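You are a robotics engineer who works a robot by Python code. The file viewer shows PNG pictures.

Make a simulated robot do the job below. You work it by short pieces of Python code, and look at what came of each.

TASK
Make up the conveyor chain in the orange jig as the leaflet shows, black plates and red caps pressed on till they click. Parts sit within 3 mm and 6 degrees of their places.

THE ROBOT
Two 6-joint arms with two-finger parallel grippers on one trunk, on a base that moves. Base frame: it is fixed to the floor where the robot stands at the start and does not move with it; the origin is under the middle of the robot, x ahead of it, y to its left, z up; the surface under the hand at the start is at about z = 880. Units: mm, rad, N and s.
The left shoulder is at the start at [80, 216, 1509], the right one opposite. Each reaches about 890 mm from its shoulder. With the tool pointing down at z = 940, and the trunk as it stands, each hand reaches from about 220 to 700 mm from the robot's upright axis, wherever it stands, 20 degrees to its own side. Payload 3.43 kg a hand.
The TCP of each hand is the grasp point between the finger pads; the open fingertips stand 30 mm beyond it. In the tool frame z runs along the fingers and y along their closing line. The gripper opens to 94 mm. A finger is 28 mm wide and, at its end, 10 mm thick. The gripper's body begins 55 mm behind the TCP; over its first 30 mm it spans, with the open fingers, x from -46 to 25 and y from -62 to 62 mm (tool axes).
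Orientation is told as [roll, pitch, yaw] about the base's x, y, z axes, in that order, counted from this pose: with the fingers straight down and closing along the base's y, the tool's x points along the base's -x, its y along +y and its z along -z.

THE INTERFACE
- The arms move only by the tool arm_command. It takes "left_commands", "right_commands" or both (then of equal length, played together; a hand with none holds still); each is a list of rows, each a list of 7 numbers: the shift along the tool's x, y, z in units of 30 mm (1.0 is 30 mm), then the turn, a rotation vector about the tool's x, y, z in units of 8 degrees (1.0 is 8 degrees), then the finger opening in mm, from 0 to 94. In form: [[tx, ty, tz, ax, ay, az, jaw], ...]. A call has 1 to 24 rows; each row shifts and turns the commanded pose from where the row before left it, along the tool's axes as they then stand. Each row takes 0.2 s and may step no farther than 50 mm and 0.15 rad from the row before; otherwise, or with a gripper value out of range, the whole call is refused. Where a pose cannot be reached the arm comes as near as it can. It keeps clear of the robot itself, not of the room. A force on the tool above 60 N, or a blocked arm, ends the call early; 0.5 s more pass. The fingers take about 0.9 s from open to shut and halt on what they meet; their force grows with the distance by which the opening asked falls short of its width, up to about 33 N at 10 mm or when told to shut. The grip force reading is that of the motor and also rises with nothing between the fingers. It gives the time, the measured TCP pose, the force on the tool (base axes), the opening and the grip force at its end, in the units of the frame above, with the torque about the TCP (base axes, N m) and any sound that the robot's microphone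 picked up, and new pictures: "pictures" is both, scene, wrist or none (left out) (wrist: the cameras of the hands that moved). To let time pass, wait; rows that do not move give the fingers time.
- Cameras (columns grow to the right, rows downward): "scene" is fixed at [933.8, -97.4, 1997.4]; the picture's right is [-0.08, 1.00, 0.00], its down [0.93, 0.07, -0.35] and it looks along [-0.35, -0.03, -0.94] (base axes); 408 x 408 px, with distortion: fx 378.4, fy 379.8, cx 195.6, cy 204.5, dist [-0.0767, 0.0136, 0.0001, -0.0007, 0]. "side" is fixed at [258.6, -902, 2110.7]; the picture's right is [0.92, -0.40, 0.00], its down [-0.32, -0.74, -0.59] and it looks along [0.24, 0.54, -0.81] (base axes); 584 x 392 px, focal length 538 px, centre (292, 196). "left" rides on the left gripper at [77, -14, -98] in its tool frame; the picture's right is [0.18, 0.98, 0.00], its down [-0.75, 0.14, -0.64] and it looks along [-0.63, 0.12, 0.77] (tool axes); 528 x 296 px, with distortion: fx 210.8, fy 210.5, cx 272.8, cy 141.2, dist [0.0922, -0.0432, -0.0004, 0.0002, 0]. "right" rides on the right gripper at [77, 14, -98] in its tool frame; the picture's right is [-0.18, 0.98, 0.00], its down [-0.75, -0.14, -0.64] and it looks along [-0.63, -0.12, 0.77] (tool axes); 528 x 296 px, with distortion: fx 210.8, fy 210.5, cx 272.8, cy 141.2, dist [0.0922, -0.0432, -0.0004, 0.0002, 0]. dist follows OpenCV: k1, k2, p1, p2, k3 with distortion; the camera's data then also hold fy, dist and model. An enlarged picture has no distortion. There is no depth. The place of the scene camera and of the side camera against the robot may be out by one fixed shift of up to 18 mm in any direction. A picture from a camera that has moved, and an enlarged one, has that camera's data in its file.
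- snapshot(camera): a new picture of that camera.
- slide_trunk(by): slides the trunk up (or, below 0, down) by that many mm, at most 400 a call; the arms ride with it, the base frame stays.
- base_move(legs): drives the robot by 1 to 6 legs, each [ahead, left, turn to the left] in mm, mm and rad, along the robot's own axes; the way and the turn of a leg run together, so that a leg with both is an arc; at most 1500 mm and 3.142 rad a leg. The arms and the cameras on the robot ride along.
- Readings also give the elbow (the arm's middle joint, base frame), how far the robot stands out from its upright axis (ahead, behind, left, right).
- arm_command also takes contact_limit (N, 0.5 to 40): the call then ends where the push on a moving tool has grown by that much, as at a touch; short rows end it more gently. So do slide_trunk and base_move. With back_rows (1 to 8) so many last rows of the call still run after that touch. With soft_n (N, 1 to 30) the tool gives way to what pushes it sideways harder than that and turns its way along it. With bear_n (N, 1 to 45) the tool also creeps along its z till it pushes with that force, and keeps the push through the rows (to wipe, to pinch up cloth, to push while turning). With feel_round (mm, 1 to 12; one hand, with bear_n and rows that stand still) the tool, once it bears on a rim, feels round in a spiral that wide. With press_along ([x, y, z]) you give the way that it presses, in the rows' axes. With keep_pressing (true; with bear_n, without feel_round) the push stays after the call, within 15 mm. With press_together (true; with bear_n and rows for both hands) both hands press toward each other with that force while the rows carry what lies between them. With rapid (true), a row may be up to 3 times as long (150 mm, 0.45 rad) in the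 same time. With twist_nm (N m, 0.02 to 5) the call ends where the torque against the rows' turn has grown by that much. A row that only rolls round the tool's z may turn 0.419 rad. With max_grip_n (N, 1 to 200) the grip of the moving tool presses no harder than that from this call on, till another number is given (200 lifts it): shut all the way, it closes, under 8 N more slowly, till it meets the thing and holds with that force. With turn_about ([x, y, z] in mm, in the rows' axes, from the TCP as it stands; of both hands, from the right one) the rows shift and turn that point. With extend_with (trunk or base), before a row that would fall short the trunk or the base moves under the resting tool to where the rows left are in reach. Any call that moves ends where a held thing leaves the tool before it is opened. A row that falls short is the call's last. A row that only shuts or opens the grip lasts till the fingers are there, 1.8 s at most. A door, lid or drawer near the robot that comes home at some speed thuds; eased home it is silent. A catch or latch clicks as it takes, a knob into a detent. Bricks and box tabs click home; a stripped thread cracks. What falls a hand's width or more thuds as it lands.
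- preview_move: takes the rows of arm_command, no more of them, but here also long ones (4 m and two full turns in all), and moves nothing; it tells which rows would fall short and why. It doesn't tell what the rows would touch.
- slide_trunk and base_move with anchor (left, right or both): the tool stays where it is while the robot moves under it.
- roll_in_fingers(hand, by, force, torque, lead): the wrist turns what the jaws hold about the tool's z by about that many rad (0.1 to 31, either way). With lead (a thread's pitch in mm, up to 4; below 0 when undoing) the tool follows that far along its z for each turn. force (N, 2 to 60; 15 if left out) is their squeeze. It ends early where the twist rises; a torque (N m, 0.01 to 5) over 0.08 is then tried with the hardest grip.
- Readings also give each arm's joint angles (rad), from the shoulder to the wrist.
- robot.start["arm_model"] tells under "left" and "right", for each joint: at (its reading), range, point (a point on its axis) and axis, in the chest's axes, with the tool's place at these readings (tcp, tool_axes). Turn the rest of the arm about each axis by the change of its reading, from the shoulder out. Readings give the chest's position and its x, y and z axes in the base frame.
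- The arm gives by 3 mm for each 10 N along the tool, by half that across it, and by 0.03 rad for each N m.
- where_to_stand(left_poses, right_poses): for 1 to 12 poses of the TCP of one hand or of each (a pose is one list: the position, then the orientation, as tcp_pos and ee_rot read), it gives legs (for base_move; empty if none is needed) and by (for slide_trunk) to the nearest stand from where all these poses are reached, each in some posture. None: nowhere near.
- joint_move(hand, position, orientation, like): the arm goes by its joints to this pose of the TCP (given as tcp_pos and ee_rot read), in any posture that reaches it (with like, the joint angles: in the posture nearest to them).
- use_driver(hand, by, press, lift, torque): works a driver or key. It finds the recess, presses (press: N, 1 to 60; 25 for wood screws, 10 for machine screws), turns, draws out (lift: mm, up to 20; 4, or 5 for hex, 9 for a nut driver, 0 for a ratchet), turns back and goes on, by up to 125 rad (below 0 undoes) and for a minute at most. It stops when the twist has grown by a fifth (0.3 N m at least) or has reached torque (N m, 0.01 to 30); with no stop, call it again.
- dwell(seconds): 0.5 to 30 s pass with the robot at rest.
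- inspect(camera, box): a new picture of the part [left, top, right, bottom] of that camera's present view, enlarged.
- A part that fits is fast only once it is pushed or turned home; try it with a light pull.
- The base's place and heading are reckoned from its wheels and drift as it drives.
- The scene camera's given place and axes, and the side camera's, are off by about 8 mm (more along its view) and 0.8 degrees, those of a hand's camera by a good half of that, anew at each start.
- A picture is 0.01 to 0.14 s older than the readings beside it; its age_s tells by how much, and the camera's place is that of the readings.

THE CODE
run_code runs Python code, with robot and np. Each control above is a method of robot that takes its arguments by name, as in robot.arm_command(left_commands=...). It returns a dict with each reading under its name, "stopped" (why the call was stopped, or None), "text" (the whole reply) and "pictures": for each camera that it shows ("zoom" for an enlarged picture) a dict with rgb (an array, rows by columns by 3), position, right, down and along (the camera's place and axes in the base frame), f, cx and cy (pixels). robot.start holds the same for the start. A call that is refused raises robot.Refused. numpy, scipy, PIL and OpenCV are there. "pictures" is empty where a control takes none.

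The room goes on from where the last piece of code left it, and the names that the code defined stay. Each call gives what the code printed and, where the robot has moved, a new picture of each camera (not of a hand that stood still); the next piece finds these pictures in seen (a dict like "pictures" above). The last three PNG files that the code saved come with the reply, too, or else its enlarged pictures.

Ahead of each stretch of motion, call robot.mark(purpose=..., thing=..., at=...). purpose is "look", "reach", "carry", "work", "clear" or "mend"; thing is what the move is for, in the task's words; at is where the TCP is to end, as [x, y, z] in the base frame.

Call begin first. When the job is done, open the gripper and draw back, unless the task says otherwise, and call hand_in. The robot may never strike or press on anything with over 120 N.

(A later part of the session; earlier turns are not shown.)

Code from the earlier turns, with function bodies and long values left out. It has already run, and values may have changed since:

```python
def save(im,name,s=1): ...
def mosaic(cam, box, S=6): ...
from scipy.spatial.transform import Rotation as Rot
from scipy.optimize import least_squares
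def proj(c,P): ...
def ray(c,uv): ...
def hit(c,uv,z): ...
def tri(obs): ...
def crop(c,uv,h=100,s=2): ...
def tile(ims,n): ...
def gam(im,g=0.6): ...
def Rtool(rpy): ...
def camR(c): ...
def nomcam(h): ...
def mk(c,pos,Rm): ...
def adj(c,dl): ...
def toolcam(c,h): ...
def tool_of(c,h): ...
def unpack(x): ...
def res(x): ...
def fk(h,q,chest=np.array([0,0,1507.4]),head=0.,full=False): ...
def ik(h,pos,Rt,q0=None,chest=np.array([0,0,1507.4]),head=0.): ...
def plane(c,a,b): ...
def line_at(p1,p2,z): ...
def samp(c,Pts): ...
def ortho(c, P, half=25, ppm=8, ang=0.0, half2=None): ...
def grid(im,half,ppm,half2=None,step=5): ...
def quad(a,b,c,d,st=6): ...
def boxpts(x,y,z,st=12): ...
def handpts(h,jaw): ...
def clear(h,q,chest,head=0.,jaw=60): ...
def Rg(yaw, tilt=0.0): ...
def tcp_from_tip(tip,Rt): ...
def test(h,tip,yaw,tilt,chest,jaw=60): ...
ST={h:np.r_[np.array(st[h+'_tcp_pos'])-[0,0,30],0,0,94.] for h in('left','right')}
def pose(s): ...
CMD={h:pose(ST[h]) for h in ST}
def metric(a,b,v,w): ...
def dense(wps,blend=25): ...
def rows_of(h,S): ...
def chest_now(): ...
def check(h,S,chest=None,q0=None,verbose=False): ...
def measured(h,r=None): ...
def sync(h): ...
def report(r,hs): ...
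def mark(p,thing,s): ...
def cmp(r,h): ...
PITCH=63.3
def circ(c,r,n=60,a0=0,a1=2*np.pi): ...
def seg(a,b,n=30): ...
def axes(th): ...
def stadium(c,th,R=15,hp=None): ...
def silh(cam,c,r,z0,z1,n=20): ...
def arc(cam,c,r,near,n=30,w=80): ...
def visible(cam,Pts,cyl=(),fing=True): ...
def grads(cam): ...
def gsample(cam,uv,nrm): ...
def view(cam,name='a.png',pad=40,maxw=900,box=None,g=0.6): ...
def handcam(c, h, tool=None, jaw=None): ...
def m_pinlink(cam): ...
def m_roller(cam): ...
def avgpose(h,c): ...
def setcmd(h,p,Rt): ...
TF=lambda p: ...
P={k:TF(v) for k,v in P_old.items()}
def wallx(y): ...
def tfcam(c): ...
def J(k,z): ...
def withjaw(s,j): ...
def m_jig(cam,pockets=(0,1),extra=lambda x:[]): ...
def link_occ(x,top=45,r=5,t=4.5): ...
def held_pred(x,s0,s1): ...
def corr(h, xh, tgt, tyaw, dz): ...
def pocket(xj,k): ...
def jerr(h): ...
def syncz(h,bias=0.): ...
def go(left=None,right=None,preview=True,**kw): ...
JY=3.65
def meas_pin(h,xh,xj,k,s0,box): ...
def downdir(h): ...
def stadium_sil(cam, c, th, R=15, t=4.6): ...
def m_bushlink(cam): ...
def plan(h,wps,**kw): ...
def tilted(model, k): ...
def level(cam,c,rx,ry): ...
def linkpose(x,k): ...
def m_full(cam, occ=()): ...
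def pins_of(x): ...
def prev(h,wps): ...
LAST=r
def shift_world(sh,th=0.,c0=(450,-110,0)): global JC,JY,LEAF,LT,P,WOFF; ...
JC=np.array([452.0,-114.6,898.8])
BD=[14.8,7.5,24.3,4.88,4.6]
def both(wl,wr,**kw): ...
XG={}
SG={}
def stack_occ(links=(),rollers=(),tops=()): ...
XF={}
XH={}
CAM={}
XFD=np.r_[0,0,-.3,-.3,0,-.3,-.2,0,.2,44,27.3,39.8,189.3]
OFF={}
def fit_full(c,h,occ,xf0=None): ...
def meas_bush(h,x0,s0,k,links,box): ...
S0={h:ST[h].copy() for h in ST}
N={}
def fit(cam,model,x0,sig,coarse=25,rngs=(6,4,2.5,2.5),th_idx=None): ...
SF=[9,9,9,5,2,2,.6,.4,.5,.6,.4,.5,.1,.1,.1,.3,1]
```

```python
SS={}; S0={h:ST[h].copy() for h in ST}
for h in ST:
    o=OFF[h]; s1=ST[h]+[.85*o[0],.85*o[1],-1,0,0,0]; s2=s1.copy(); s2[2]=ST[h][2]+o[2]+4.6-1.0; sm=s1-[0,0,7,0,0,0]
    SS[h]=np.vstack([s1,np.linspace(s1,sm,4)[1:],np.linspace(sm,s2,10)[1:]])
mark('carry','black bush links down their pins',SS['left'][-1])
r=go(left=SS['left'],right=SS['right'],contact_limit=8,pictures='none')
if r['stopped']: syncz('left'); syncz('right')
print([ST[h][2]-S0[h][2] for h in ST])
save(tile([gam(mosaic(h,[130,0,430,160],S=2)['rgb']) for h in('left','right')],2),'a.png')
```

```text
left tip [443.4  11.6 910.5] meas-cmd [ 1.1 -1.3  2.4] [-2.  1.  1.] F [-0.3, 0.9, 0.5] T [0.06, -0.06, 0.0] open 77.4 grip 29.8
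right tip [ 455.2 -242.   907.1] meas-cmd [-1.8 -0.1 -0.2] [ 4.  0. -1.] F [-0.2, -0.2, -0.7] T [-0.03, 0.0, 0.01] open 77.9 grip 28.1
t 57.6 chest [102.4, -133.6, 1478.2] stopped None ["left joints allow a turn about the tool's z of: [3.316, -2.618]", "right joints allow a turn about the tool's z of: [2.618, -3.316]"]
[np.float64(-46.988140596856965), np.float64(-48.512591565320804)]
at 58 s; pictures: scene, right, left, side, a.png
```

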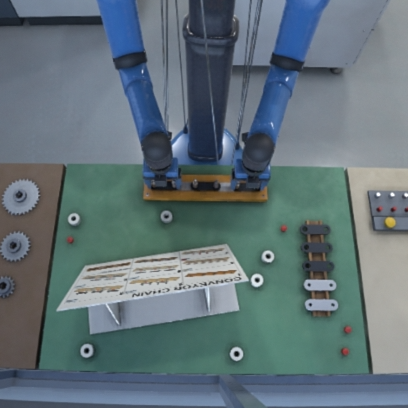

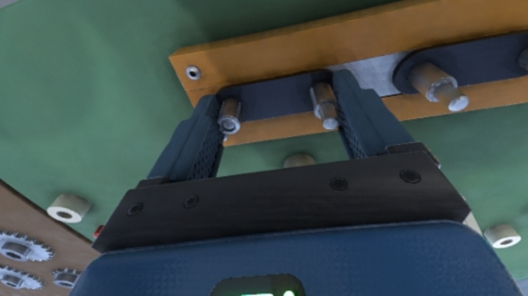

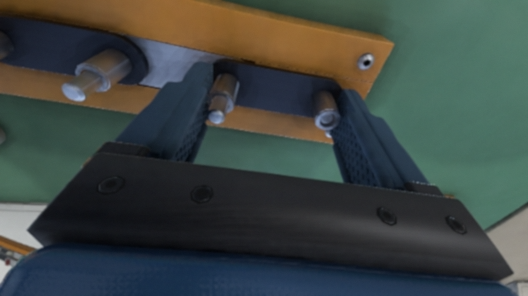

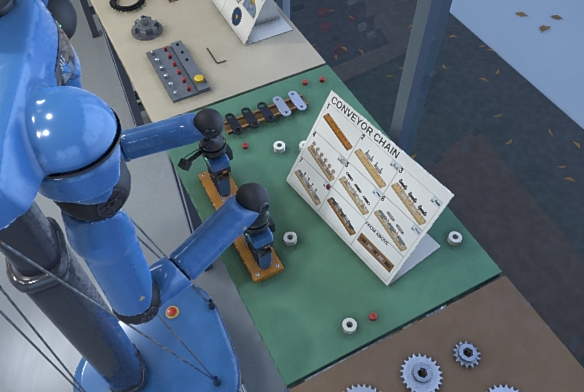

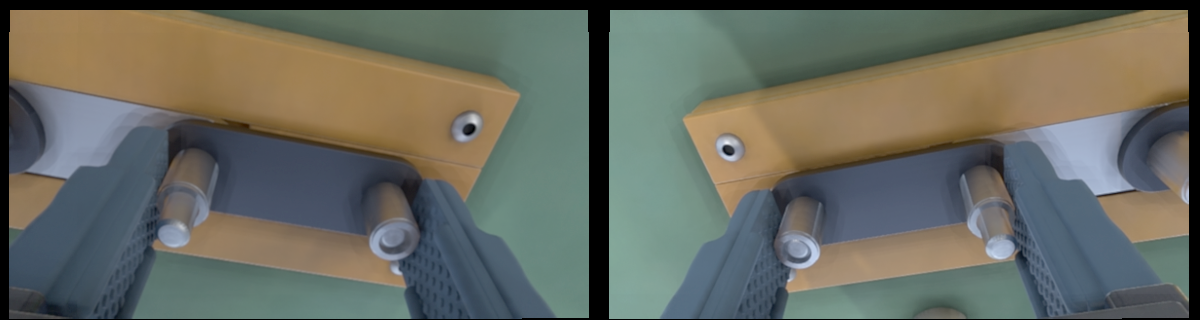

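```python
sl=withjaw(ST['left'],92); sr=withjaw(ST['right'],92)
mark('clear','let go of the black bush links',sl)
r=go(left=[sl],right=[sr],pictures='none')
hl=np.r_[P['rolC'][:2],915,0,0,52]; hr=np.r_[P['rolB'][:2],915,0,0,52]
SL,SR=both([np.r_[sl[:2],966,sl[3:]],np.r_[sl[0]+70,sl[1]+25,966,2,0,92],np.r_[hl[0]-20,hl[1],945,hl[3:]],hl],[np.r_[sr[:2],966,sr[3:]],np.r_[sr[0]+50,sr[1]+8,966,2,0,92],np.r_[hr[0],hr[1],945,hr[3:]],hr],blend=16)
check('left',SL); check('right',SR)
mark('reach','white rollers',hl)
r=go(left=SL,right=SR,pictures='none')
RD=[16.9,7.9,17.4]; RS=[9,9,9,.02,.1,.5]
BOX={'left':[190,0,380,140],'right':[170,0,360,140]}
def meas_roller(h,x0,coarse=25,name=''):
    c=handcam(mosaic(h,BOX[h],S=4),h,CMD[h]); x,i=fit(c,m_roller(c),np.r_[x0[:3],RD],RS,coarse=coarse); print(h,name,x,i); CAM[h]=c; assert i['inl']>.7; return x
XR={}
XR['left']=meas_roller('left',np.r_[P['rolC'][:2],897.3]); XR['right']=meas_roller('right',np.r_[P['rolB'][:2],897.3]); print(P['rolC'],P['rolB'])
save(tile([view(CAM[h],None,maxw=300) for h in('left','right')],2),'a.png')
```

```text
left tip [443.6  11.6 910.1] meas-cmd [ 1.3 -1.3  2. ] [-2.  1.  1.] F [0.6, 0.0, 0.4] T [0.01, 0.0, -0.02] open 91.6 grip 0.0
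right tip [ 455.4 -242.1  906.8] meas-cmd [-1.6 -0.2 -0.5] [ 4.  0. -1.] F [-0.2, 0.4, 0.8] T [-0.03, 0.0, 0.03] open 91.6 grip 0.0
t 58.4 chest [102.5, -133.5, 1478.2] stopped None ["left joints allow a turn about the tool's z of: [3.316, -2.618]", "right joints allow a turn about the tool's z of: [2.618, -3.316]"]
left 9 rows {'leaf': (43, 8), 'wall': (258, 8), 'low': (121, 8), 'tip': (36, 8), 'wire': (170, 0), '-err': (0, 8), 'pitch': (4, 2), 'elbow': (43, 1)}
right 9 rows {'leaf': (93, 8), 'wall': (377, 8), 'low': (121, 8), 'tip': (36, 8), 'wire': (182, 0), '-err': (0, 8), 'pitch': (5, 3), 'elbow': (49, 2)}
left tip [651.9  79.6 917. ] meas-cmd [-0.6 -1.9  2. ] [-3. -1. -1.] F [0.1, -0.4, -0.2] T [0.03, 0.03, -0.01] open 51.6 grip 0.0
right tip [ 552.4 -224.4  915.8] meas-cmd [-1.2 -0.2  0.8] [ 3. -4.  1.] F [-0.1, 0.3, 0.8] T [-0.01, 0.07, -0.02] open 51.5 grip 0.0
t 60.7 chest [102.0, -133.5, 1478.2] stopped None ["left joints allow a turn about the tool's z of: [2.967, -2.967]", "right joints allow a turn about the tool's z of: [2.618, -3.316]"]
left  [654.07  83.28 897.87  16.9    7.91  17.46] {'n': 190, 'inl': 0.97, 'rms': 0.31}
right  [ 554.13 -225.16  897.73   16.9     7.89   17.63] {'n': 190, 'inl': 0.97, 'rms': 0.32}
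[652.52  81.6  899.22] [ 553.5  -224.32  899.22]
at 61 s; pictures: scene, right, left, side, a.png
```

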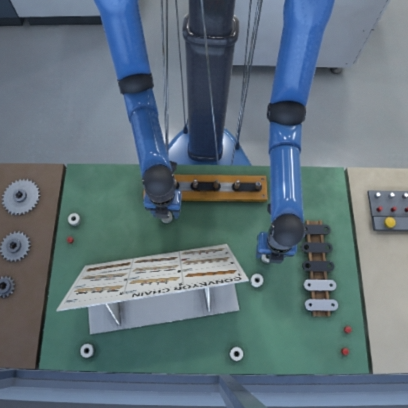

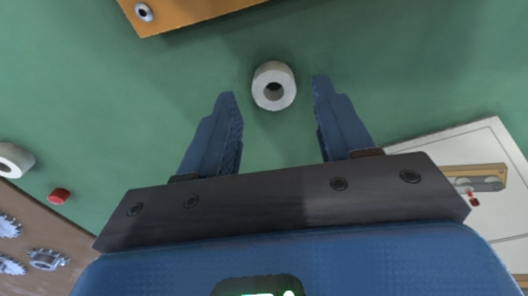

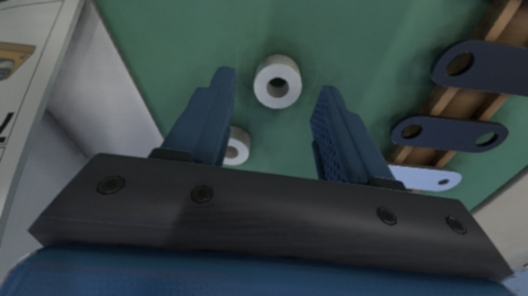

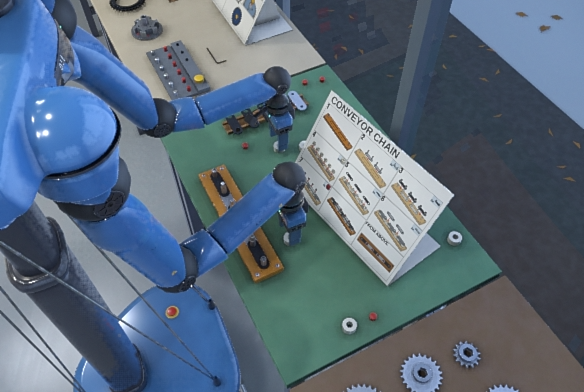

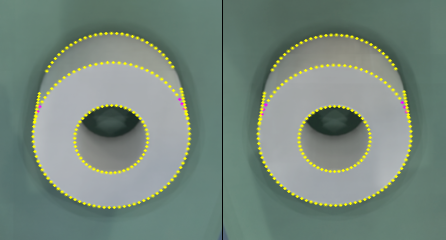

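```python
PT=4.6; BH=24.3
def bushes_of(x):
    u,v=axes(x[3]); out=[]; lk=[]
    for k in range(3):
        o=x[6+3*k:9+3*k]; c=np.array(x[:3])+u*((2*k-2)*PITCH+o[0])+v*o[1]+[0,0,PT]; uu,_=axes(x[3]+o[2]); out+=[c-uu*PITCH/2,c+uu*PITCH/2]; lk.append(np.r_[c,x[3]+o[2]])
    return np.array(out),lk
def pins2(x):
    u,v=axes(x[3]); out=[]
    for k in range(2):
        o=x[15+3*k:18+3*k]; c=np.array(x[:3])+u*((2*k-1)*PITCH+o[0])+v*o[1]+[0,0,.2]; uu,_=axes(x[3]+o[2]); out+=[c-uu*PITCH/2,c+uu*PITCH/2]
    return np.array(out)
ROLL=set()
def m_asm(cam,occ=()):
    def m(x):
        c=np.array(x[:3]); u,v=axes(x[3]); cv=[]; cyl=list(occ); W=39.8
        side=np.sign((cam['position']-c)@v)
        cv+=[seg(c-u*185-side*v*W,c+u*185-side*v*W,90)]
        if abs((cam['position']-c)@v)<W-3: cv+=[seg(c-u*185+side*v*W,c+u*185+side*v*W,90)]
        for s in(1,-1):
            cv+=[seg(c+s*u*189.4-v*38,c+s*u*189.4+v*38,24)] if s*(cam['position']-c)@u<185 else []
        bs,lk=bushes_of(x); pn=pins2(x)
        for l in lk:
            cv+=stadium_sil(cam,l[:3],l[3],14.85,4.4)
        for k,p in enumerate(bs):
            lo=19 if k in ROLL else 2
            cv+=silh(cam,p,7.48,p[2]+lo,p[2]+BH-1.5,5 if k in ROLL else 14)+[arc(cam,p+[0,0,BH-.6],7.45,False,20,70),circ(p+[0,0,BH],4.88,30)]
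            cyl.append((p[0],p[1],6.8,p[2],p[2]+BH-.6))
            if k in ROLL: cyl.append((p[0],p[1],18.2,p[2]-1,p[2]+18.2))
        for p in pn:
            cv+=silh(cam,p,4.44,p[2]+31,p[2]+42,10)+[arc(cam,p+[0,0,44],3.24,False,14,50)]; cyl.append((p[0],p[1],3.9,p[2],p[2]+43))
        return cv,cyl
    return tilted(m,4)
XA=np.zeros(17); SA=np.r_[9,9,9,5,2,2,[.5,.5,.5]*5]
def fit_asm(c,h,occ,model=None):
    best=None; e_=measured(h)[0]-CMD[h][0]; keep=c.get('marks',[])
    for dz in(0,-1.5,1.5):
        x0=np.r_[JC-e_+[0,0,dz],JY,0,0,XA[2:]]; c['marks']=[]
        xf,i=fit(c,(model or m_asm)(c,occ),x0,SA,rngs=(9,6,4,2.5,2.5))
        if best is None or i['inl']>best[1]['inl']: best=(xf,i,c['marks'])
        if i['inl']>.82: break
    c['marks']=keep+best[2]; return best[:2]
WIDE={'left':[40,0,480,160],'right':[60,0,500,160]}
def meas_roll_on(h,x0,s0,k):
    c=handcam(mosaic(h,WIDE[h],S=4),h,CMD[h]); y,d=held_pred(x0,s0,ST[h])
    xh,i=fit(c,m_roller(c),np.r_[y[:3],RD],RS,coarse=8); print(h,'held',xh,i)
    xf,i=fit_asm(c,h,[(xh[0],xh[1],17.8,xh[2]-18.2,xh[2]+.5)]); print('  asm',xf,i)
    b=bushes_of(xf)[0][k]; Rm=Rot.from_rotvec([xf[4]/1000,xf[5]/1000,0]).as_matrix()
    off=(b+[0,0,BH]-xf[:3])-Rm.T@(xh[:3]-[0,0,RD[2]]-xf[:3]); print('  bush top - roller bottom',off)
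    XF[h]=xf; XH[h]=xh; CAM[h]=c; return off
G={h:np.r_[XR[h][:2],XR[h][2]-13.7,ST[h][3:]] for h in ST}
SL,SR=both([np.r_[G['left'][:2],902,G['left'][3:]],G['left']],[np.r_[G['right'][:2],902,G['right'][3:]],G['right']],v=16,blend=6)
mark('reach','white rollers',G['left'])
r=go(left=np.vstack([SL,withjaw(G['left'],25),withjaw(G['left'],25)]),right=np.vstack([SR,withjaw(G['right'],25),withjaw(G['right'],25)]),pictures='none')
assert 31<r['left_opening']<36 and 31<r['right_opening']<36
W={}
for h,k,zb in(('left',5,936),('right',1,949)):
    XG[h]=meas_roller(h,XR[h],12); SG[h]=ST[h].copy()
    hv=corr(h,XG[h],J(k,0)+[.5,0,0],None,0); hv[2]=SG[h][2]+(zb+17.4-XG[h][2])
    W[h]=[np.r_[SG[h][0]-8,SG[h][1],945,SG[h][3:]],np.r_[hv[:2],hv[2]+14,hv[3:]],hv]
SL,SR=both(W['left'],W['right'],blend=25); check('left',SL); check('right',SR)
mark('carry','white rollers onto their bushes',W['left'][-1])
r=go(left=SL,right=SR,pictures='none')
OFF['left']=meas_roll_on('left',XG['left'],SG['left'],5); OFF['right']=meas_roll_on('right',XG['right'],SG['right'],1)
save(tile([view(CAM[h],None,maxw=1200) for h in('left','right')],1),'a.png')
```

```text
left tip [652.8  81.6 883.5] meas-cmd [-1.3 -1.6 -0.7] [-3. -1. -1.] F [-0.7, 0.4, -0.7] T [0.0, -0.01, 0.0] open 32.6 grip 26.1
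right tip [ 552.8 -225.1  885. ] meas-cmd [-1.4 -0.   1. ] [ 3. -4.  1.] F [-0.6, -0.2, 0.3] T [0.02, -0.02, 0.03] open 33.0 grip 27.6
t 62.9 chest [102.6, -133.4, 1478.2] stopped None ["left joints allow a turn about the tool's z of: [2.967, -2.967]", "right joints allow a turn about the tool's z of: [2.618, -3.316]"]
left  [654.13  83.15 898.58  16.9    7.96  17.47] {'n': 154, 'inl': 0.91, 'rms': 0.4}
right  [ 554.47 -224.87  897.25   16.9     7.96   17.79] {'n': 157, 'inl': 0.85, 'rms': 0.44}
left 9 rows {'leaf': (45, 0), 'wall': (258, 0), 'low': (105, 0), 'tip': (20, 0), 'wire': (192, 8), '-err': (0, 8), 'pitch': (9, 6), 'elbow': (43, 7)}
right 9 rows {'leaf': (93, 0), 'wall': (377, 0), 'low': (99, 0), 'tip': (14, 0), 'wire': (167, 8), '-err': (0, 8), 'pitch': (5, 6), 'elbow': (52, 7)}
left tip [441.5  44.6 939.8] meas-cmd [2.1 1.  0.8] [-3. -1. -1.] F [-0.4, -0.4, 0.0] T [-0.02, 0.01, 0.02] open 32.6 grip 26.4
right tip [ 455.2 -207.7  952.6] meas-cmd [-0.1  1.6 -0.6] [ 3. -3.  1.] F [0.0, 0.2, -0.5] T [-0.02, 0.01, 0.02] open 33.0 grip 28.0
t 65.2 chest [102.4, -131.5, 1478.3] stopped None ["left joints allow a turn about the tool's z of: [3.142, -2.793]", "right joints allow a turn about the tool's z of: [2.443, -3.491]"]
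left held [439.68  43.52 953.11  16.9    7.99  17.92] {'n': 154, 'inl': 0.85, 'rms': 0.46}
  asm [ 448.12 -114.74  897.7     3.56    0.4    -0.49   -0.      0.      0.     -0.19   -0.8    -0.15    0.17    0.14    0.24    0.      0.     -0.      0.24
   -0.28   -0.51] {'n': 376, 'inl': 0.88, 'rms': 0.43}
  bush top - roller bottom [-1.41 -0.16 -9.05]
right held [ 455.9  -209.2   965.94   16.9     7.99   18.27] {'n': 157, 'inl': 0.94, 'rms': 0.49}
  asm [ 449.56 -116.72  899.44    3.52   -2.04    1.24    0.12   -0.4     0.49    0.02   -0.62   -0.21   -0.      0.      0.      0.08   -0.12    0.07    0.32
   -0.22   -0.12] {'n': 538, 'inl': 0.88, 'rms': 0.41}
  bush top - roller bottom [ -1.12  -2.12 -20.02]
at 65 s; pictures: scene, right, left, side, a.png
```

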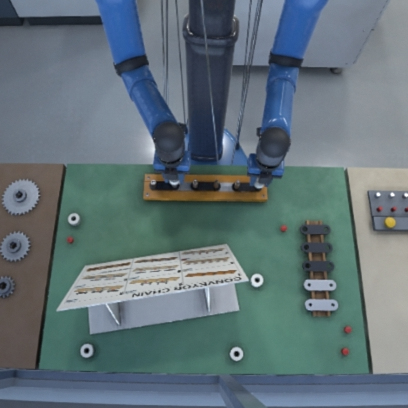

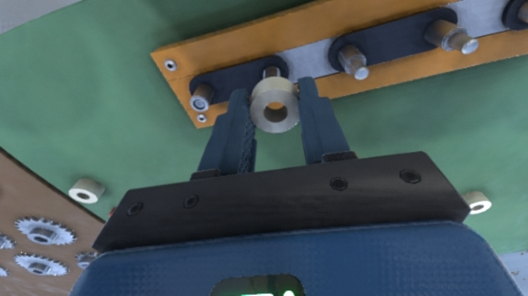

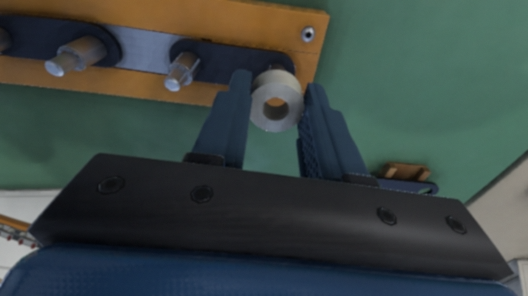

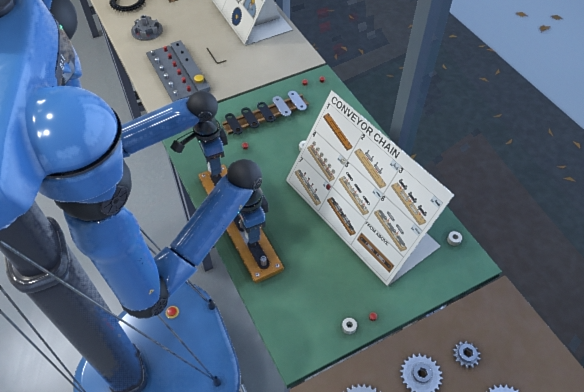

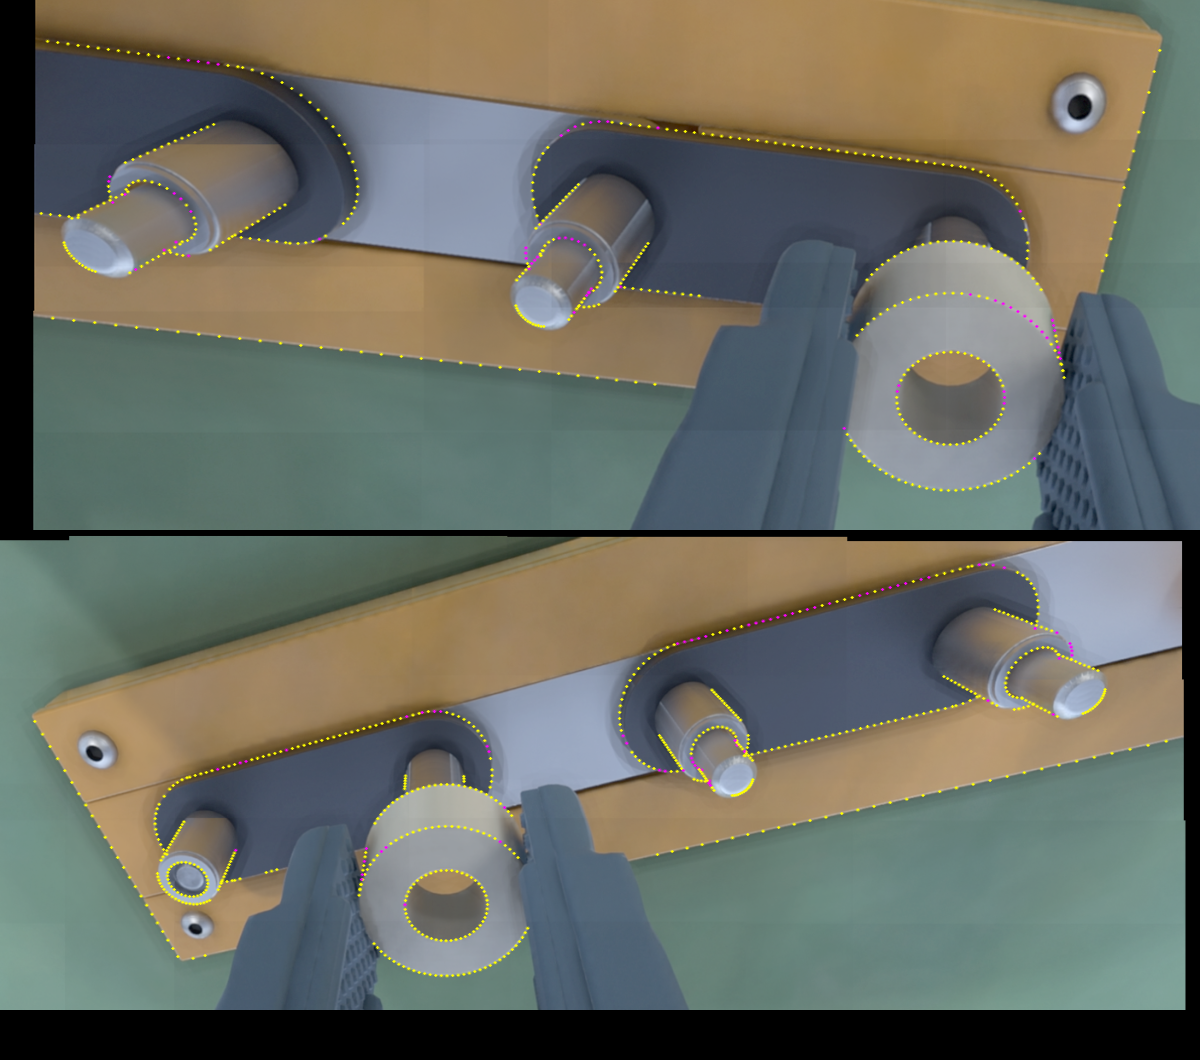

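```python
def step_to(hs,gap,gain=.8):
    S0={h:ST[h].copy() for h in hs}; SS={}
    n=max(2,int(max(-OFF[h][2] for h in hs)/7)+1)
    for h in hs:
        o=OFF[h]; e_=ST[h]+[gain*o[0],gain*o[1],o[2]+gap,gain*o[3] if len(o)>3 else 0,0,0]
        S=np.linspace(ST[h],e_,n+1)[1:]; S[:,:2]=e_[:2]; S[:,3]=e_[3]; SS[h]=S
    go(**SS,pictures='none'); return S0
def insert(hs,depth,gain=.85,limit=7,first=1.):
    SS={}; S0={h:ST[h].copy() for h in hs}
    for h in hs:
        o=OFF[h]; s1=ST[h]+[gain*o[0],gain*o[1],-first,gain*o[3] if len(o)>3 else 0,0,0]; s2=s1.copy(); s2[2]=ST[h][2]+o[2]-depth
        if depth>10: sm=s1-[0,0,6,0,0,0]; SS[h]=np.vstack([s1,np.linspace(s1,sm,4)[1:],np.linspace(sm,s2,int(depth/4.5)+1)[1:]])
        else: SS[h]=np.vstack([s1,np.linspace(s1,s2,5)[1:]])
    r=go(**SS,contact_limit=limit,pictures='none')
    if r['stopped']:
        for h in hs: syncz(h)
    print('below target top:',{h:round(S0[h][2]+OFF[h][2]-ST[h][2],1) for h in hs}); return r
K={'left':5,'right':1}
S0=step_to(['left','right'],2.5)
for h in K: OFF[h]=meas_roll_on(h,XH[h],S0[h],K[h])
if max(np.abs(OFF[h][:2]).max() for h in K)<1.3:
    r=insert(['left','right'],BH+1.0)
save(tile([gam(mosaic(h,[130,0,430,160],S=2)['rgb']) for h in('left','right')],2),'a.png')
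```

```text
left tip [437.4  44.2 933.6] meas-cmd [-0.8  0.8  1.2] [-3. -1. -1.] F [-0.3, -0.2, 0.1] T [0.01, -0.02, -0.03] open 32.6 grip 27.0
right tip [ 454.4 -211.   935.8] meas-cmd [-0.   0.   0.1] [ 3. -3.  1.] F [-1.4, -0.3, -0.2] T [0.02, 0.03, 0.01] open 33.0 grip 27.6
t 66.2 chest [102.2, -133.1, 1478.5] stopped None ["left joints allow a turn about the tool's z of: [3.142, -2.793]", "right joints allow a turn about the tool's z of: [2.443, -3.316]"]
left held [438.55  43.4  946.55  16.9    8.    17.95] {'n': 154, 'inl': 0.85, 'rms': 0.47}
  asm [ 450.49 -114.84  896.77    3.53    0.32   -0.69    0.      0.      0.     -0.21   -0.75   -0.16    0.11    0.18    0.32    0.     -0.     -0.      0.25
   -0.22   -0.51] {'n': 366, 'inl': 0.87, 'rms': 0.43}
  bush top - roller bottom [ 2.18 -0.19 -3.44]
right held [ 455.   -210.89  948.43   16.9     7.99   18.34] {'n': 157, 'inl': 0.9, 'rms': 0.48}
  asm [ 448.86 -115.66  898.91    3.53   -1.39    1.64    0.08   -0.38    0.53    0.1    -0.59   -0.19   -0.     -0.     -0.      0.08   -0.17    0.09    0.33
   -0.26   -0.15] {'n': 507, 'inl': 0.89, 'rms': 0.4}
  bush top - roller bottom [-0.91  0.54 -3.1 ]
at 66 s; pictures: scene, right, left, side, a.png
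```

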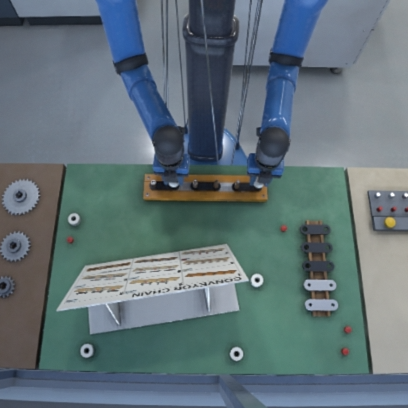

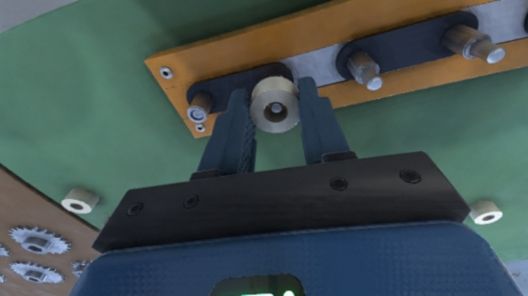

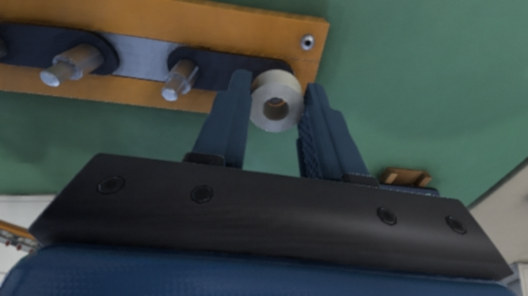

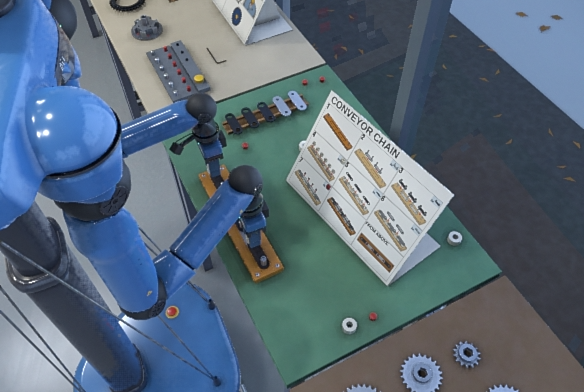

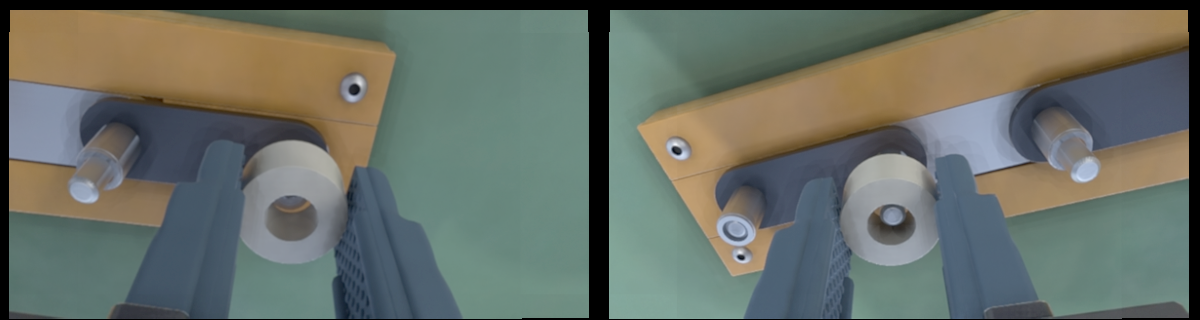

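```python
LOG=[]
def logstate(tag):
    ch,hd=chest_now()
    for h in ST: LOG.append((tag,h,ST[h].copy(),np.array(LAST[h+'_joint angles']),np.array(LAST[h+'_tcp_pos']),ch.copy()))
logstate('a'); print(LAST['left_joint angles'],LAST['right_joint angles']); jerr('left'); jerr('right')
S0=step_to(['left','right'],1.6,gain=.9)
logstate('b'); print(LAST['left_joint angles'],LAST['right_joint angles']); jerr('left'); jerr('right')
for h in K: OFF[h]=meas_roll_on(h,XH[h],S0[h],K[h])
if max(np.abs(OFF[h][:2]).max() for h in K)<1.3:
    r=insert(['left','right'],BH+1.0,first=.5); jerr('left'); jerr('right')
save(tile([gam(mosaic(h,[130,0,430,160],S=2)['rgb']) for h in('left','right')],2),'a.png')
```

```text
[-0.141, -0.262, 0.0, 2.107, 0.003, -1.843, 0.143] [-0.471, -0.126, 0.0, 1.99, 0.003, -1.861, 0.466]
left joint err mrad [ 6.1 -1.8  0.   7.7  3.  -3.6 -7.4] q [-0.15 -0.26  0.    2.1   0.   -1.84  0.15]
right joint err mrad [-0.4 -0.1  0.   0.9  2.7  2.4 -1.4] q [-0.47 -0.13  0.    1.99  0.   -1.86  0.47]
left tip [439.9  42.6 932. ] meas-cmd [-0.3 -0.7  1.4] [-3. -1. -1.] F [-0.3, 0.0, -0.3] T [-0.01, -0.01, -0.01] open 32.6 grip 26.5
right tip [ 454.3 -209.8  935.1] meas-cmd [0.7 0.8 0.9] [ 3. -3.  1.] F [-0.7, 0.1, -0.2] T [0.0, 0.0, -0.01] open 33.0 grip 27.4
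t 67.0 chest [102.2, -133.2, 1478.5] stopped None ["left joints allow a turn about the tool's z of: [3.142, -2.793]", "right joints allow a turn about the tool's z of: [2.443, -3.491]"]
[-0.143, -0.257, 0.0, 2.094, 0.003, -1.836, 0.145] [-0.471, -0.129, 0.0, 1.991, 0.003, -1.857, 0.468]
left joint err mrad [ 3.3 -1.5  0.   4.4  3.  -1.6 -4.6] q [-0.15 -0.26  0.    2.09  0.   -1.83  0.15]
right joint err mrad [ 2.5 -1.   0.   4.7  2.7  1.6 -2.3] q [-0.47 -0.13  0.    1.99  0.   -1.86  0.47]
left held [440.51  43.23 944.71  16.9    8.    17.96] {'n': 154, 'inl': 0.85, 'rms': 0.5}
  asm [ 450.18 -114.35  897.46    3.53   -0.07   -0.6    -0.      0.     -0.     -0.12   -0.77   -0.21    0.18    0.17    0.28    0.      0.     -0.      0.28
   -0.2    -0.5 ] {'n': 357, 'inl': 0.86, 'rms': 0.44}
  bush top - roller bottom [-0.1   0.55 -0.97]
right held [ 454.17 -210.4   946.93   16.9     7.99   18.34] {'n': 157, 'inl': 0.9, 'rms': 0.48}
  asm [ 448.89 -114.97  898.02    3.54   -1.68    1.38    0.06   -0.42    0.56    0.06   -0.56   -0.19   -0.      0.     -0.      0.05   -0.19    0.1     0.3
   -0.23   -0.13] {'n': 503, 'inl': 0.89, 'rms': 0.41}
  bush top - roller bottom [-0.1   0.74 -2.45]
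left tip [439.9  43.5 908.7] meas-cmd [-0.2 -0.2  4.4] [-3. -1. -1.] F [0.2, 0.7, 2.0] T [-0.02, -0.02, -0.04] open 32.6 grip 26.3
right tip [ 453.8 -210.   908.8] meas-cmd [ 0.2 -0.1  2.4] [ 3. -6.  1.] F [3.4, 1.1, -1.4] T [0.06, -0.09, -0.01] open 33.0 grip 27.8
t 69.5 chest [102.4, -133.4, 1479.0] stopped stopped in row 9 (left hand): the force on the tool changed by as much as was asked; the commanded pose now lies on the row's line, as far along as the tool got ["left joints allow a turn about the tool's z of: [3.142, -2.793]", "right joints allow a turn about the tool's z of: [2.443, -3.491]", "stopped in row 9 (left hand): the force on the tool changed by as much as was asked; the commanded pose now lies on the row's line, as far along as the tool got"]
below target top: {'left': np.float64(20.9), 'right': np.float64(22.9)}
left joint err mrad [-1.2 -1.3  0.   0.2  3.   3.4 -0.2] q [-0.14 -0.26  0.    2.03  0.   -1.76  0.15]
right joint err mrad [ 1.5 -4.1  0.   6.6  1.7  4.7 -4.1] q [-0.48 -0.14  0.    1.91  0.   -1.78  0.47]
at 70 s; pictures: scene, right, left, side, a.png
```

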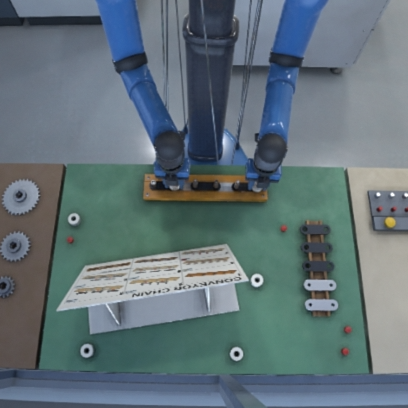

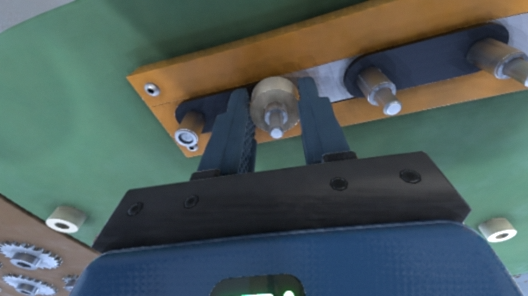

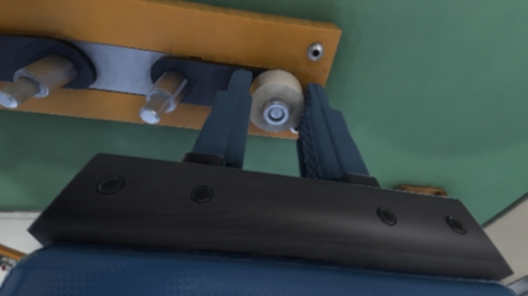

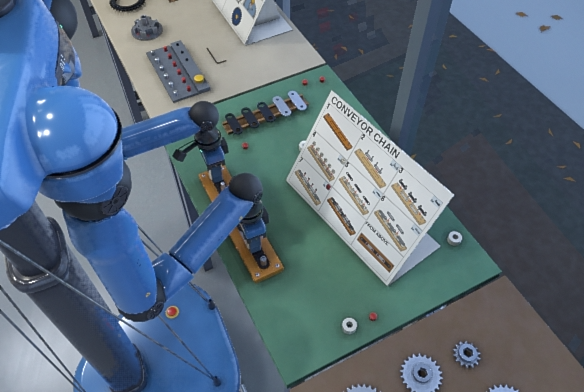

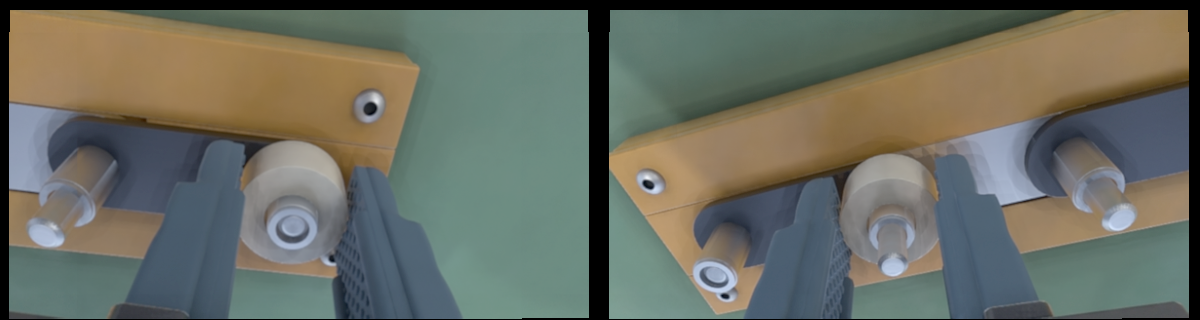

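```python
ROLL|={1,5}; RD=[16.9,7.95,17.9]
sl=withjaw(ST['left'],46); sr=withjaw(ST['right'],46)
mark('clear','let go of the rollers',sl)
r=go(left=[sl],right=[sr],pictures='none')
hl=np.r_[P['rolD'][:2]+[-3,6],917,-50,22,52]; hr=np.r_[P['rolA'][:2],915,0,0,52]
SL,SR=both([np.r_[sl[:2],958,sl[3:]],np.r_[560,90,962,-15,10,52],np.r_[hl[0]-30,hl[1]+30,940,hl[3:]],hl],[np.r_[sr[:2],966,sr[3:]],np.r_[sr[0]+40,sr[1]-60,966,0,0,52],np.r_[hr[0],hr[1]+10,945,hr[3:]],hr],blend=16)
check('left',SL); check('right',SR); check('left',np.array([np.r_[P['rolD'][:2]+[2,-2],887,-50,22,52]]))
mark('reach','next white rollers',hl)
r=go(left=SL,right=SR,pictures='none')
XR['left']=meas_roller('left',np.r_[P['rolD'][:2],897.8]); XR['right']=meas_roller('right',np.r_[P['rolA'][:2],897.8]); print(P['rolD'],P['rolA'])
save(tile([view(CAM[h],None,maxw=300) for h in('left','right')],2),'a.png')
```

```text
left tip [438.9  41.8 907.6] meas-cmd [-1.2 -1.9 -1.1] [-3. -1. -1.] F [-1.0, -0.2, 0.0] T [-0.03, 0.02, 0.01] open 46.4 grip 0.0
right tip [ 451.4 -211.1  908.4] meas-cmd [-1.9 -1.2 -0.4] [5. 4. 1.] F [1.1, -0.6, -0.6] T [0.0, 0.01, -0.01] open 46.0 grip 0.0
t 70.3 chest [102.4, -133.5, 1478.5] stopped None ["left joints allow a turn about the tool's z of: [3.142, -2.793]", "right joints allow a turn about the tool's z of: [2.443, -3.491]"]
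left 12 rows {'leaf': (47, 11), 'wall': (210, 11), 'low': (107, 11), 'tip': (33, 11), 'wire': (190, 0), '-err': (0, 11), 'pitch': (10, 1), 'elbow': (42, 1)}
right 12 rows {'leaf': (128, 11), 'wall': (364, 10), 'low': (121, 11), 'tip': (36, 11), 'wire': (163, 0), '-err': (0, 11), 'pitch': (5, 3), 'elbow': (51, 2)}
left 1 rows {'leaf': (42, 0), 'wall': (206, 0), 'low': (77, 0), 'tip': (3, 0), 'wire': (449, 0), '-err': (0, 0), 'pitch': (70, 0), 'elbow': (113, 0)}
left tip [717.4  58.6 916.1] meas-cmd [-2.5  0.9 -0.9] [2. 2. 1.] F [0.0, -0.1, -0.2] T [-0.04, -0.01, -0.01] open 51.9 grip 0.0
right tip [ 585.6 -503.9  915.8] meas-cmd [ 1.8 -2.   0.8] [-2.  0.  0.] F [-0.5, 0.9, 0.3] T [0.01, -0.02, -0.03] open 51.8 grip 0.0
t 73.2 chest [102.6, -133.4, 1478.5] stopped None ["left joints allow a turn about the tool's z of: [1.92, -3.84]", "right joints allow a turn about the tool's z of: [3.316, -2.618]"]
left  [725.    50.42 899.18  16.9    7.99  17.36] {'n': 190, 'inl': 0.98, 'rms': 0.3}
right  [ 582.11 -501.86  896.87   16.9     7.95   17.71] {'n': 190, 'inl': 0.98, 'rms': 0.32}
[722.89  51.64 899.22] [ 583.84 -501.81  899.22]
at 73 s; pictures: scene, right, left, side, a.png
```

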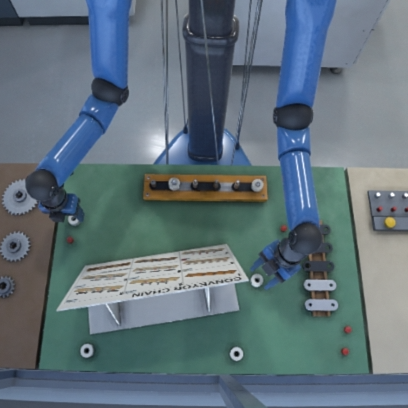

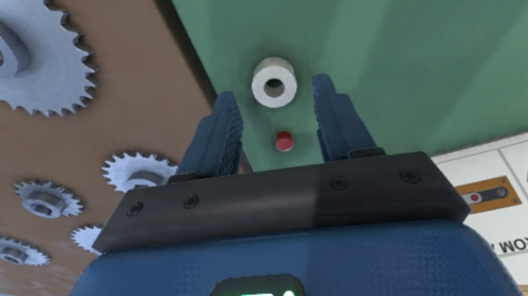

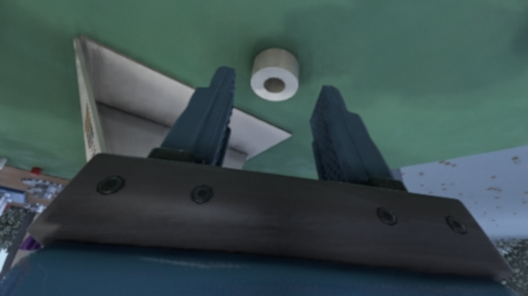

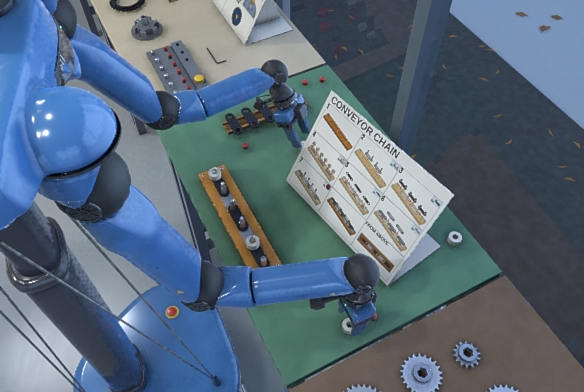

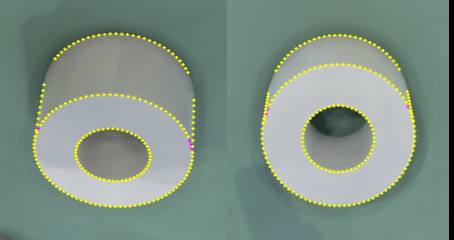

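```python
RD=[16.9,7.95,17.6]
def terr(h): return measured(h)[0]-CMD[h][0]
def roller_grip(h):
    x=XR[h][:3]+.6*terr(h); t=ST[h][4]; _,v=axes(ST[h][3])
    z=x[2]-17.6+3.2+14*np.sin(np.radians(abs(t)))
    return np.r_[x[:2]+v[:2]*(x[2]-z)/2*np.tan(np.radians(t)),z,ST[h][3:]]
def pick_rollers(hs):
    G={h:roller_grip(h) for h in hs}; W={h:[np.r_[G[h][:2],min(904,ST[h][2]-3),G[h][3:]],G[h]] for h in hs}
    n=max(len(plan(h,W[h],v=16,blend=6)) for h in hs); SS={h:plan(h,W[h],v=16,blend=6,n=n) for h in hs}
    for h in hs: check(h,SS[h])
    mark('reach','white rollers',G[hs[0]])
    r=go(**{h:np.vstack([SS[h],withjaw(G[h],25),withjaw(G[h],25)]) for h in hs},pictures='none')
    for h in hs:
        assert 31<r[h+'_opening']<36
        XG[h]=meas_roller(h,XR[h],16,'gripped'); SG[h]=ST[h].copy()
def roll_hover(h,k,zb,yaw):
    y=np.r_[XG[h][:3],SG[h][3]]; hv=corr(h,y,J(k,0)+[.3,0,0],yaw,0); hv[2]=SG[h][2]+(zb+17.6-XG[h][2]); return hv
pick_rollers(['left','right'])
K={'left':4,'right':0}
hl=roll_hover('left',4,949,-5); hr=roll_hover('right',0,936,0)
sl,sr=ST['left'].copy(),ST['right'].copy()
SL,SR=both([sl+[-12,12,45,0,0,0],np.r_[600,70,968,-25,22,25],hl+[0,0,14,0,0,0],hl],[sr+[-5,5,60,0,0,0],hr+[0,0,16,0,0,0],hr],blend=25); check('left',SL); check('right',SR)
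mark('carry','white rollers onto their bushes',hl)
r=go(left=SL,right=SR,pictures='none')
for h in K: OFF[h]=meas_roll_on(h,XG[h],SG[h],K[h])
save(tile([view(CAM[h],None,maxw=900) for h in('left','right')],1),'a.png')
```

```text
left 4 rows {'leaf': (41, 2), 'wall': (206, 3), 'low': (80, 3), 'tip': (5, 3), 'wire': (449, 3), '-err': (0, 3), 'pitch': (61, 0), 'elbow': (115, 3)}
right 4 rows {'leaf': (121, 3), 'wall': (365, 0), 'low': (89, 3), 'tip': (4, 3), 'wire': (371, 3), '-err': (0, 3), 'pitch': (28, 0), 'elbow': (105, 0)}
left tip [724.4  48.8 889.4] meas-cmd [-0.3 -0.7 -0.1] [2. 1. 2.] F [0.2, -0.3, -0.2] T [0.0, 0.02, -0.01] open 32.9 grip 27.2
right tip [ 583.1 -504.2  882.6] meas-cmd [-0.1 -1.  -0.4] [-2.  0.  0.] F [-0.7, -0.3, 0.3] T [0.0, 0.04, 0.01] open 32.7 grip 26.0
t 75.2 chest [102.9, -133.3, 1478.5] stopped None ["left joints allow a turn about the tool's z of: [1.92, -4.014]", "right joints allow a turn about the tool's z of: [3.316, -2.618]"]
left gripped [723.57  50.68 898.45  16.9    8.01  17.5 ] {'n': 149, 'inl': 0.93, 'rms': 0.38}
right gripped [ 583.43 -502.78  898.66   16.9     7.98   17.64] {'n': 154, 'inl': 0.94, 'rms': 0.42}
left 11 rows {'leaf': (46, 0), 'wall': (209, 0), 'low': (94, 0), 'tip': (20, 0), 'wire': (126, 10), '-err': (0, 10), 'pitch': (44, 4), 'elbow': (29, 9)}
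right 11 rows {'leaf': (128, 0), 'wall': (366, 0), 'low': (103, 0), 'tip': (18, 0), 'wire': (200, 10), '-err': (0, 10), 'pitch': (9, 8), 'elbow': (50, 9)}
left tip [443.2 -20.8 956.5] meas-cmd [-1.7 -1.1 -1.1] [-2.  1.  4.] F [-0.4, 0.7, -0.3] T [-0.03, -0.01, 0.01] open 32.9 grip 27.4
right tip [ 457.4 -273.6  936.6] meas-cmd [-1.7 -1.1 -1.3] [2. 1. 4.] F [0.0, -0.1, 1.3] T [0.02, 0.01, 0.02] open 32.6 grip 25.9
t 77.9 chest [102.4, -133.4, 1478.5] stopped None ["left joints allow a turn about the tool's z of: [3.316, -2.443]", "right joints allow a turn about the tool's z of: [2.618, -3.142]"]
left held [443.95 -19.64 966.12  16.9    8.06  17.8 ] {'n': 149, 'inl': 0.96, 'rms': 0.37}
  asm [ 451.65 -113.    900.54    3.25    0.32   -3.71   -0.52   -0.14    0.08    0.01   -0.52   -0.04   -0.26    0.37    0.22    0.25   -0.4     0.22    0.28
   -0.4    -0.22] {'n': 560, 'inl': 0.92, 'rms': 0.39}
  bush top - roller bottom [  2.65   1.19 -19.08]
right held [ 459.8  -272.38  953.12   16.9     8.02   18.24] {'n': 154, 'inl': 0.92, 'rms': 0.43}
  asm [ 450.29 -113.95  899.93    3.38    0.23   -0.41   -0.19   -1.13   -0.42    0.19   -0.78    0.17    0.     -0.     -0.      0.04   -0.33    0.12    0.
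    0.      0.  ] {'n': 312, 'inl': 0.83, 'rms': 0.47}
  bush top - roller bottom [-1.54  0.18 -6.73]
at 78 s; pictures: scene, right, left, side, a.png
```

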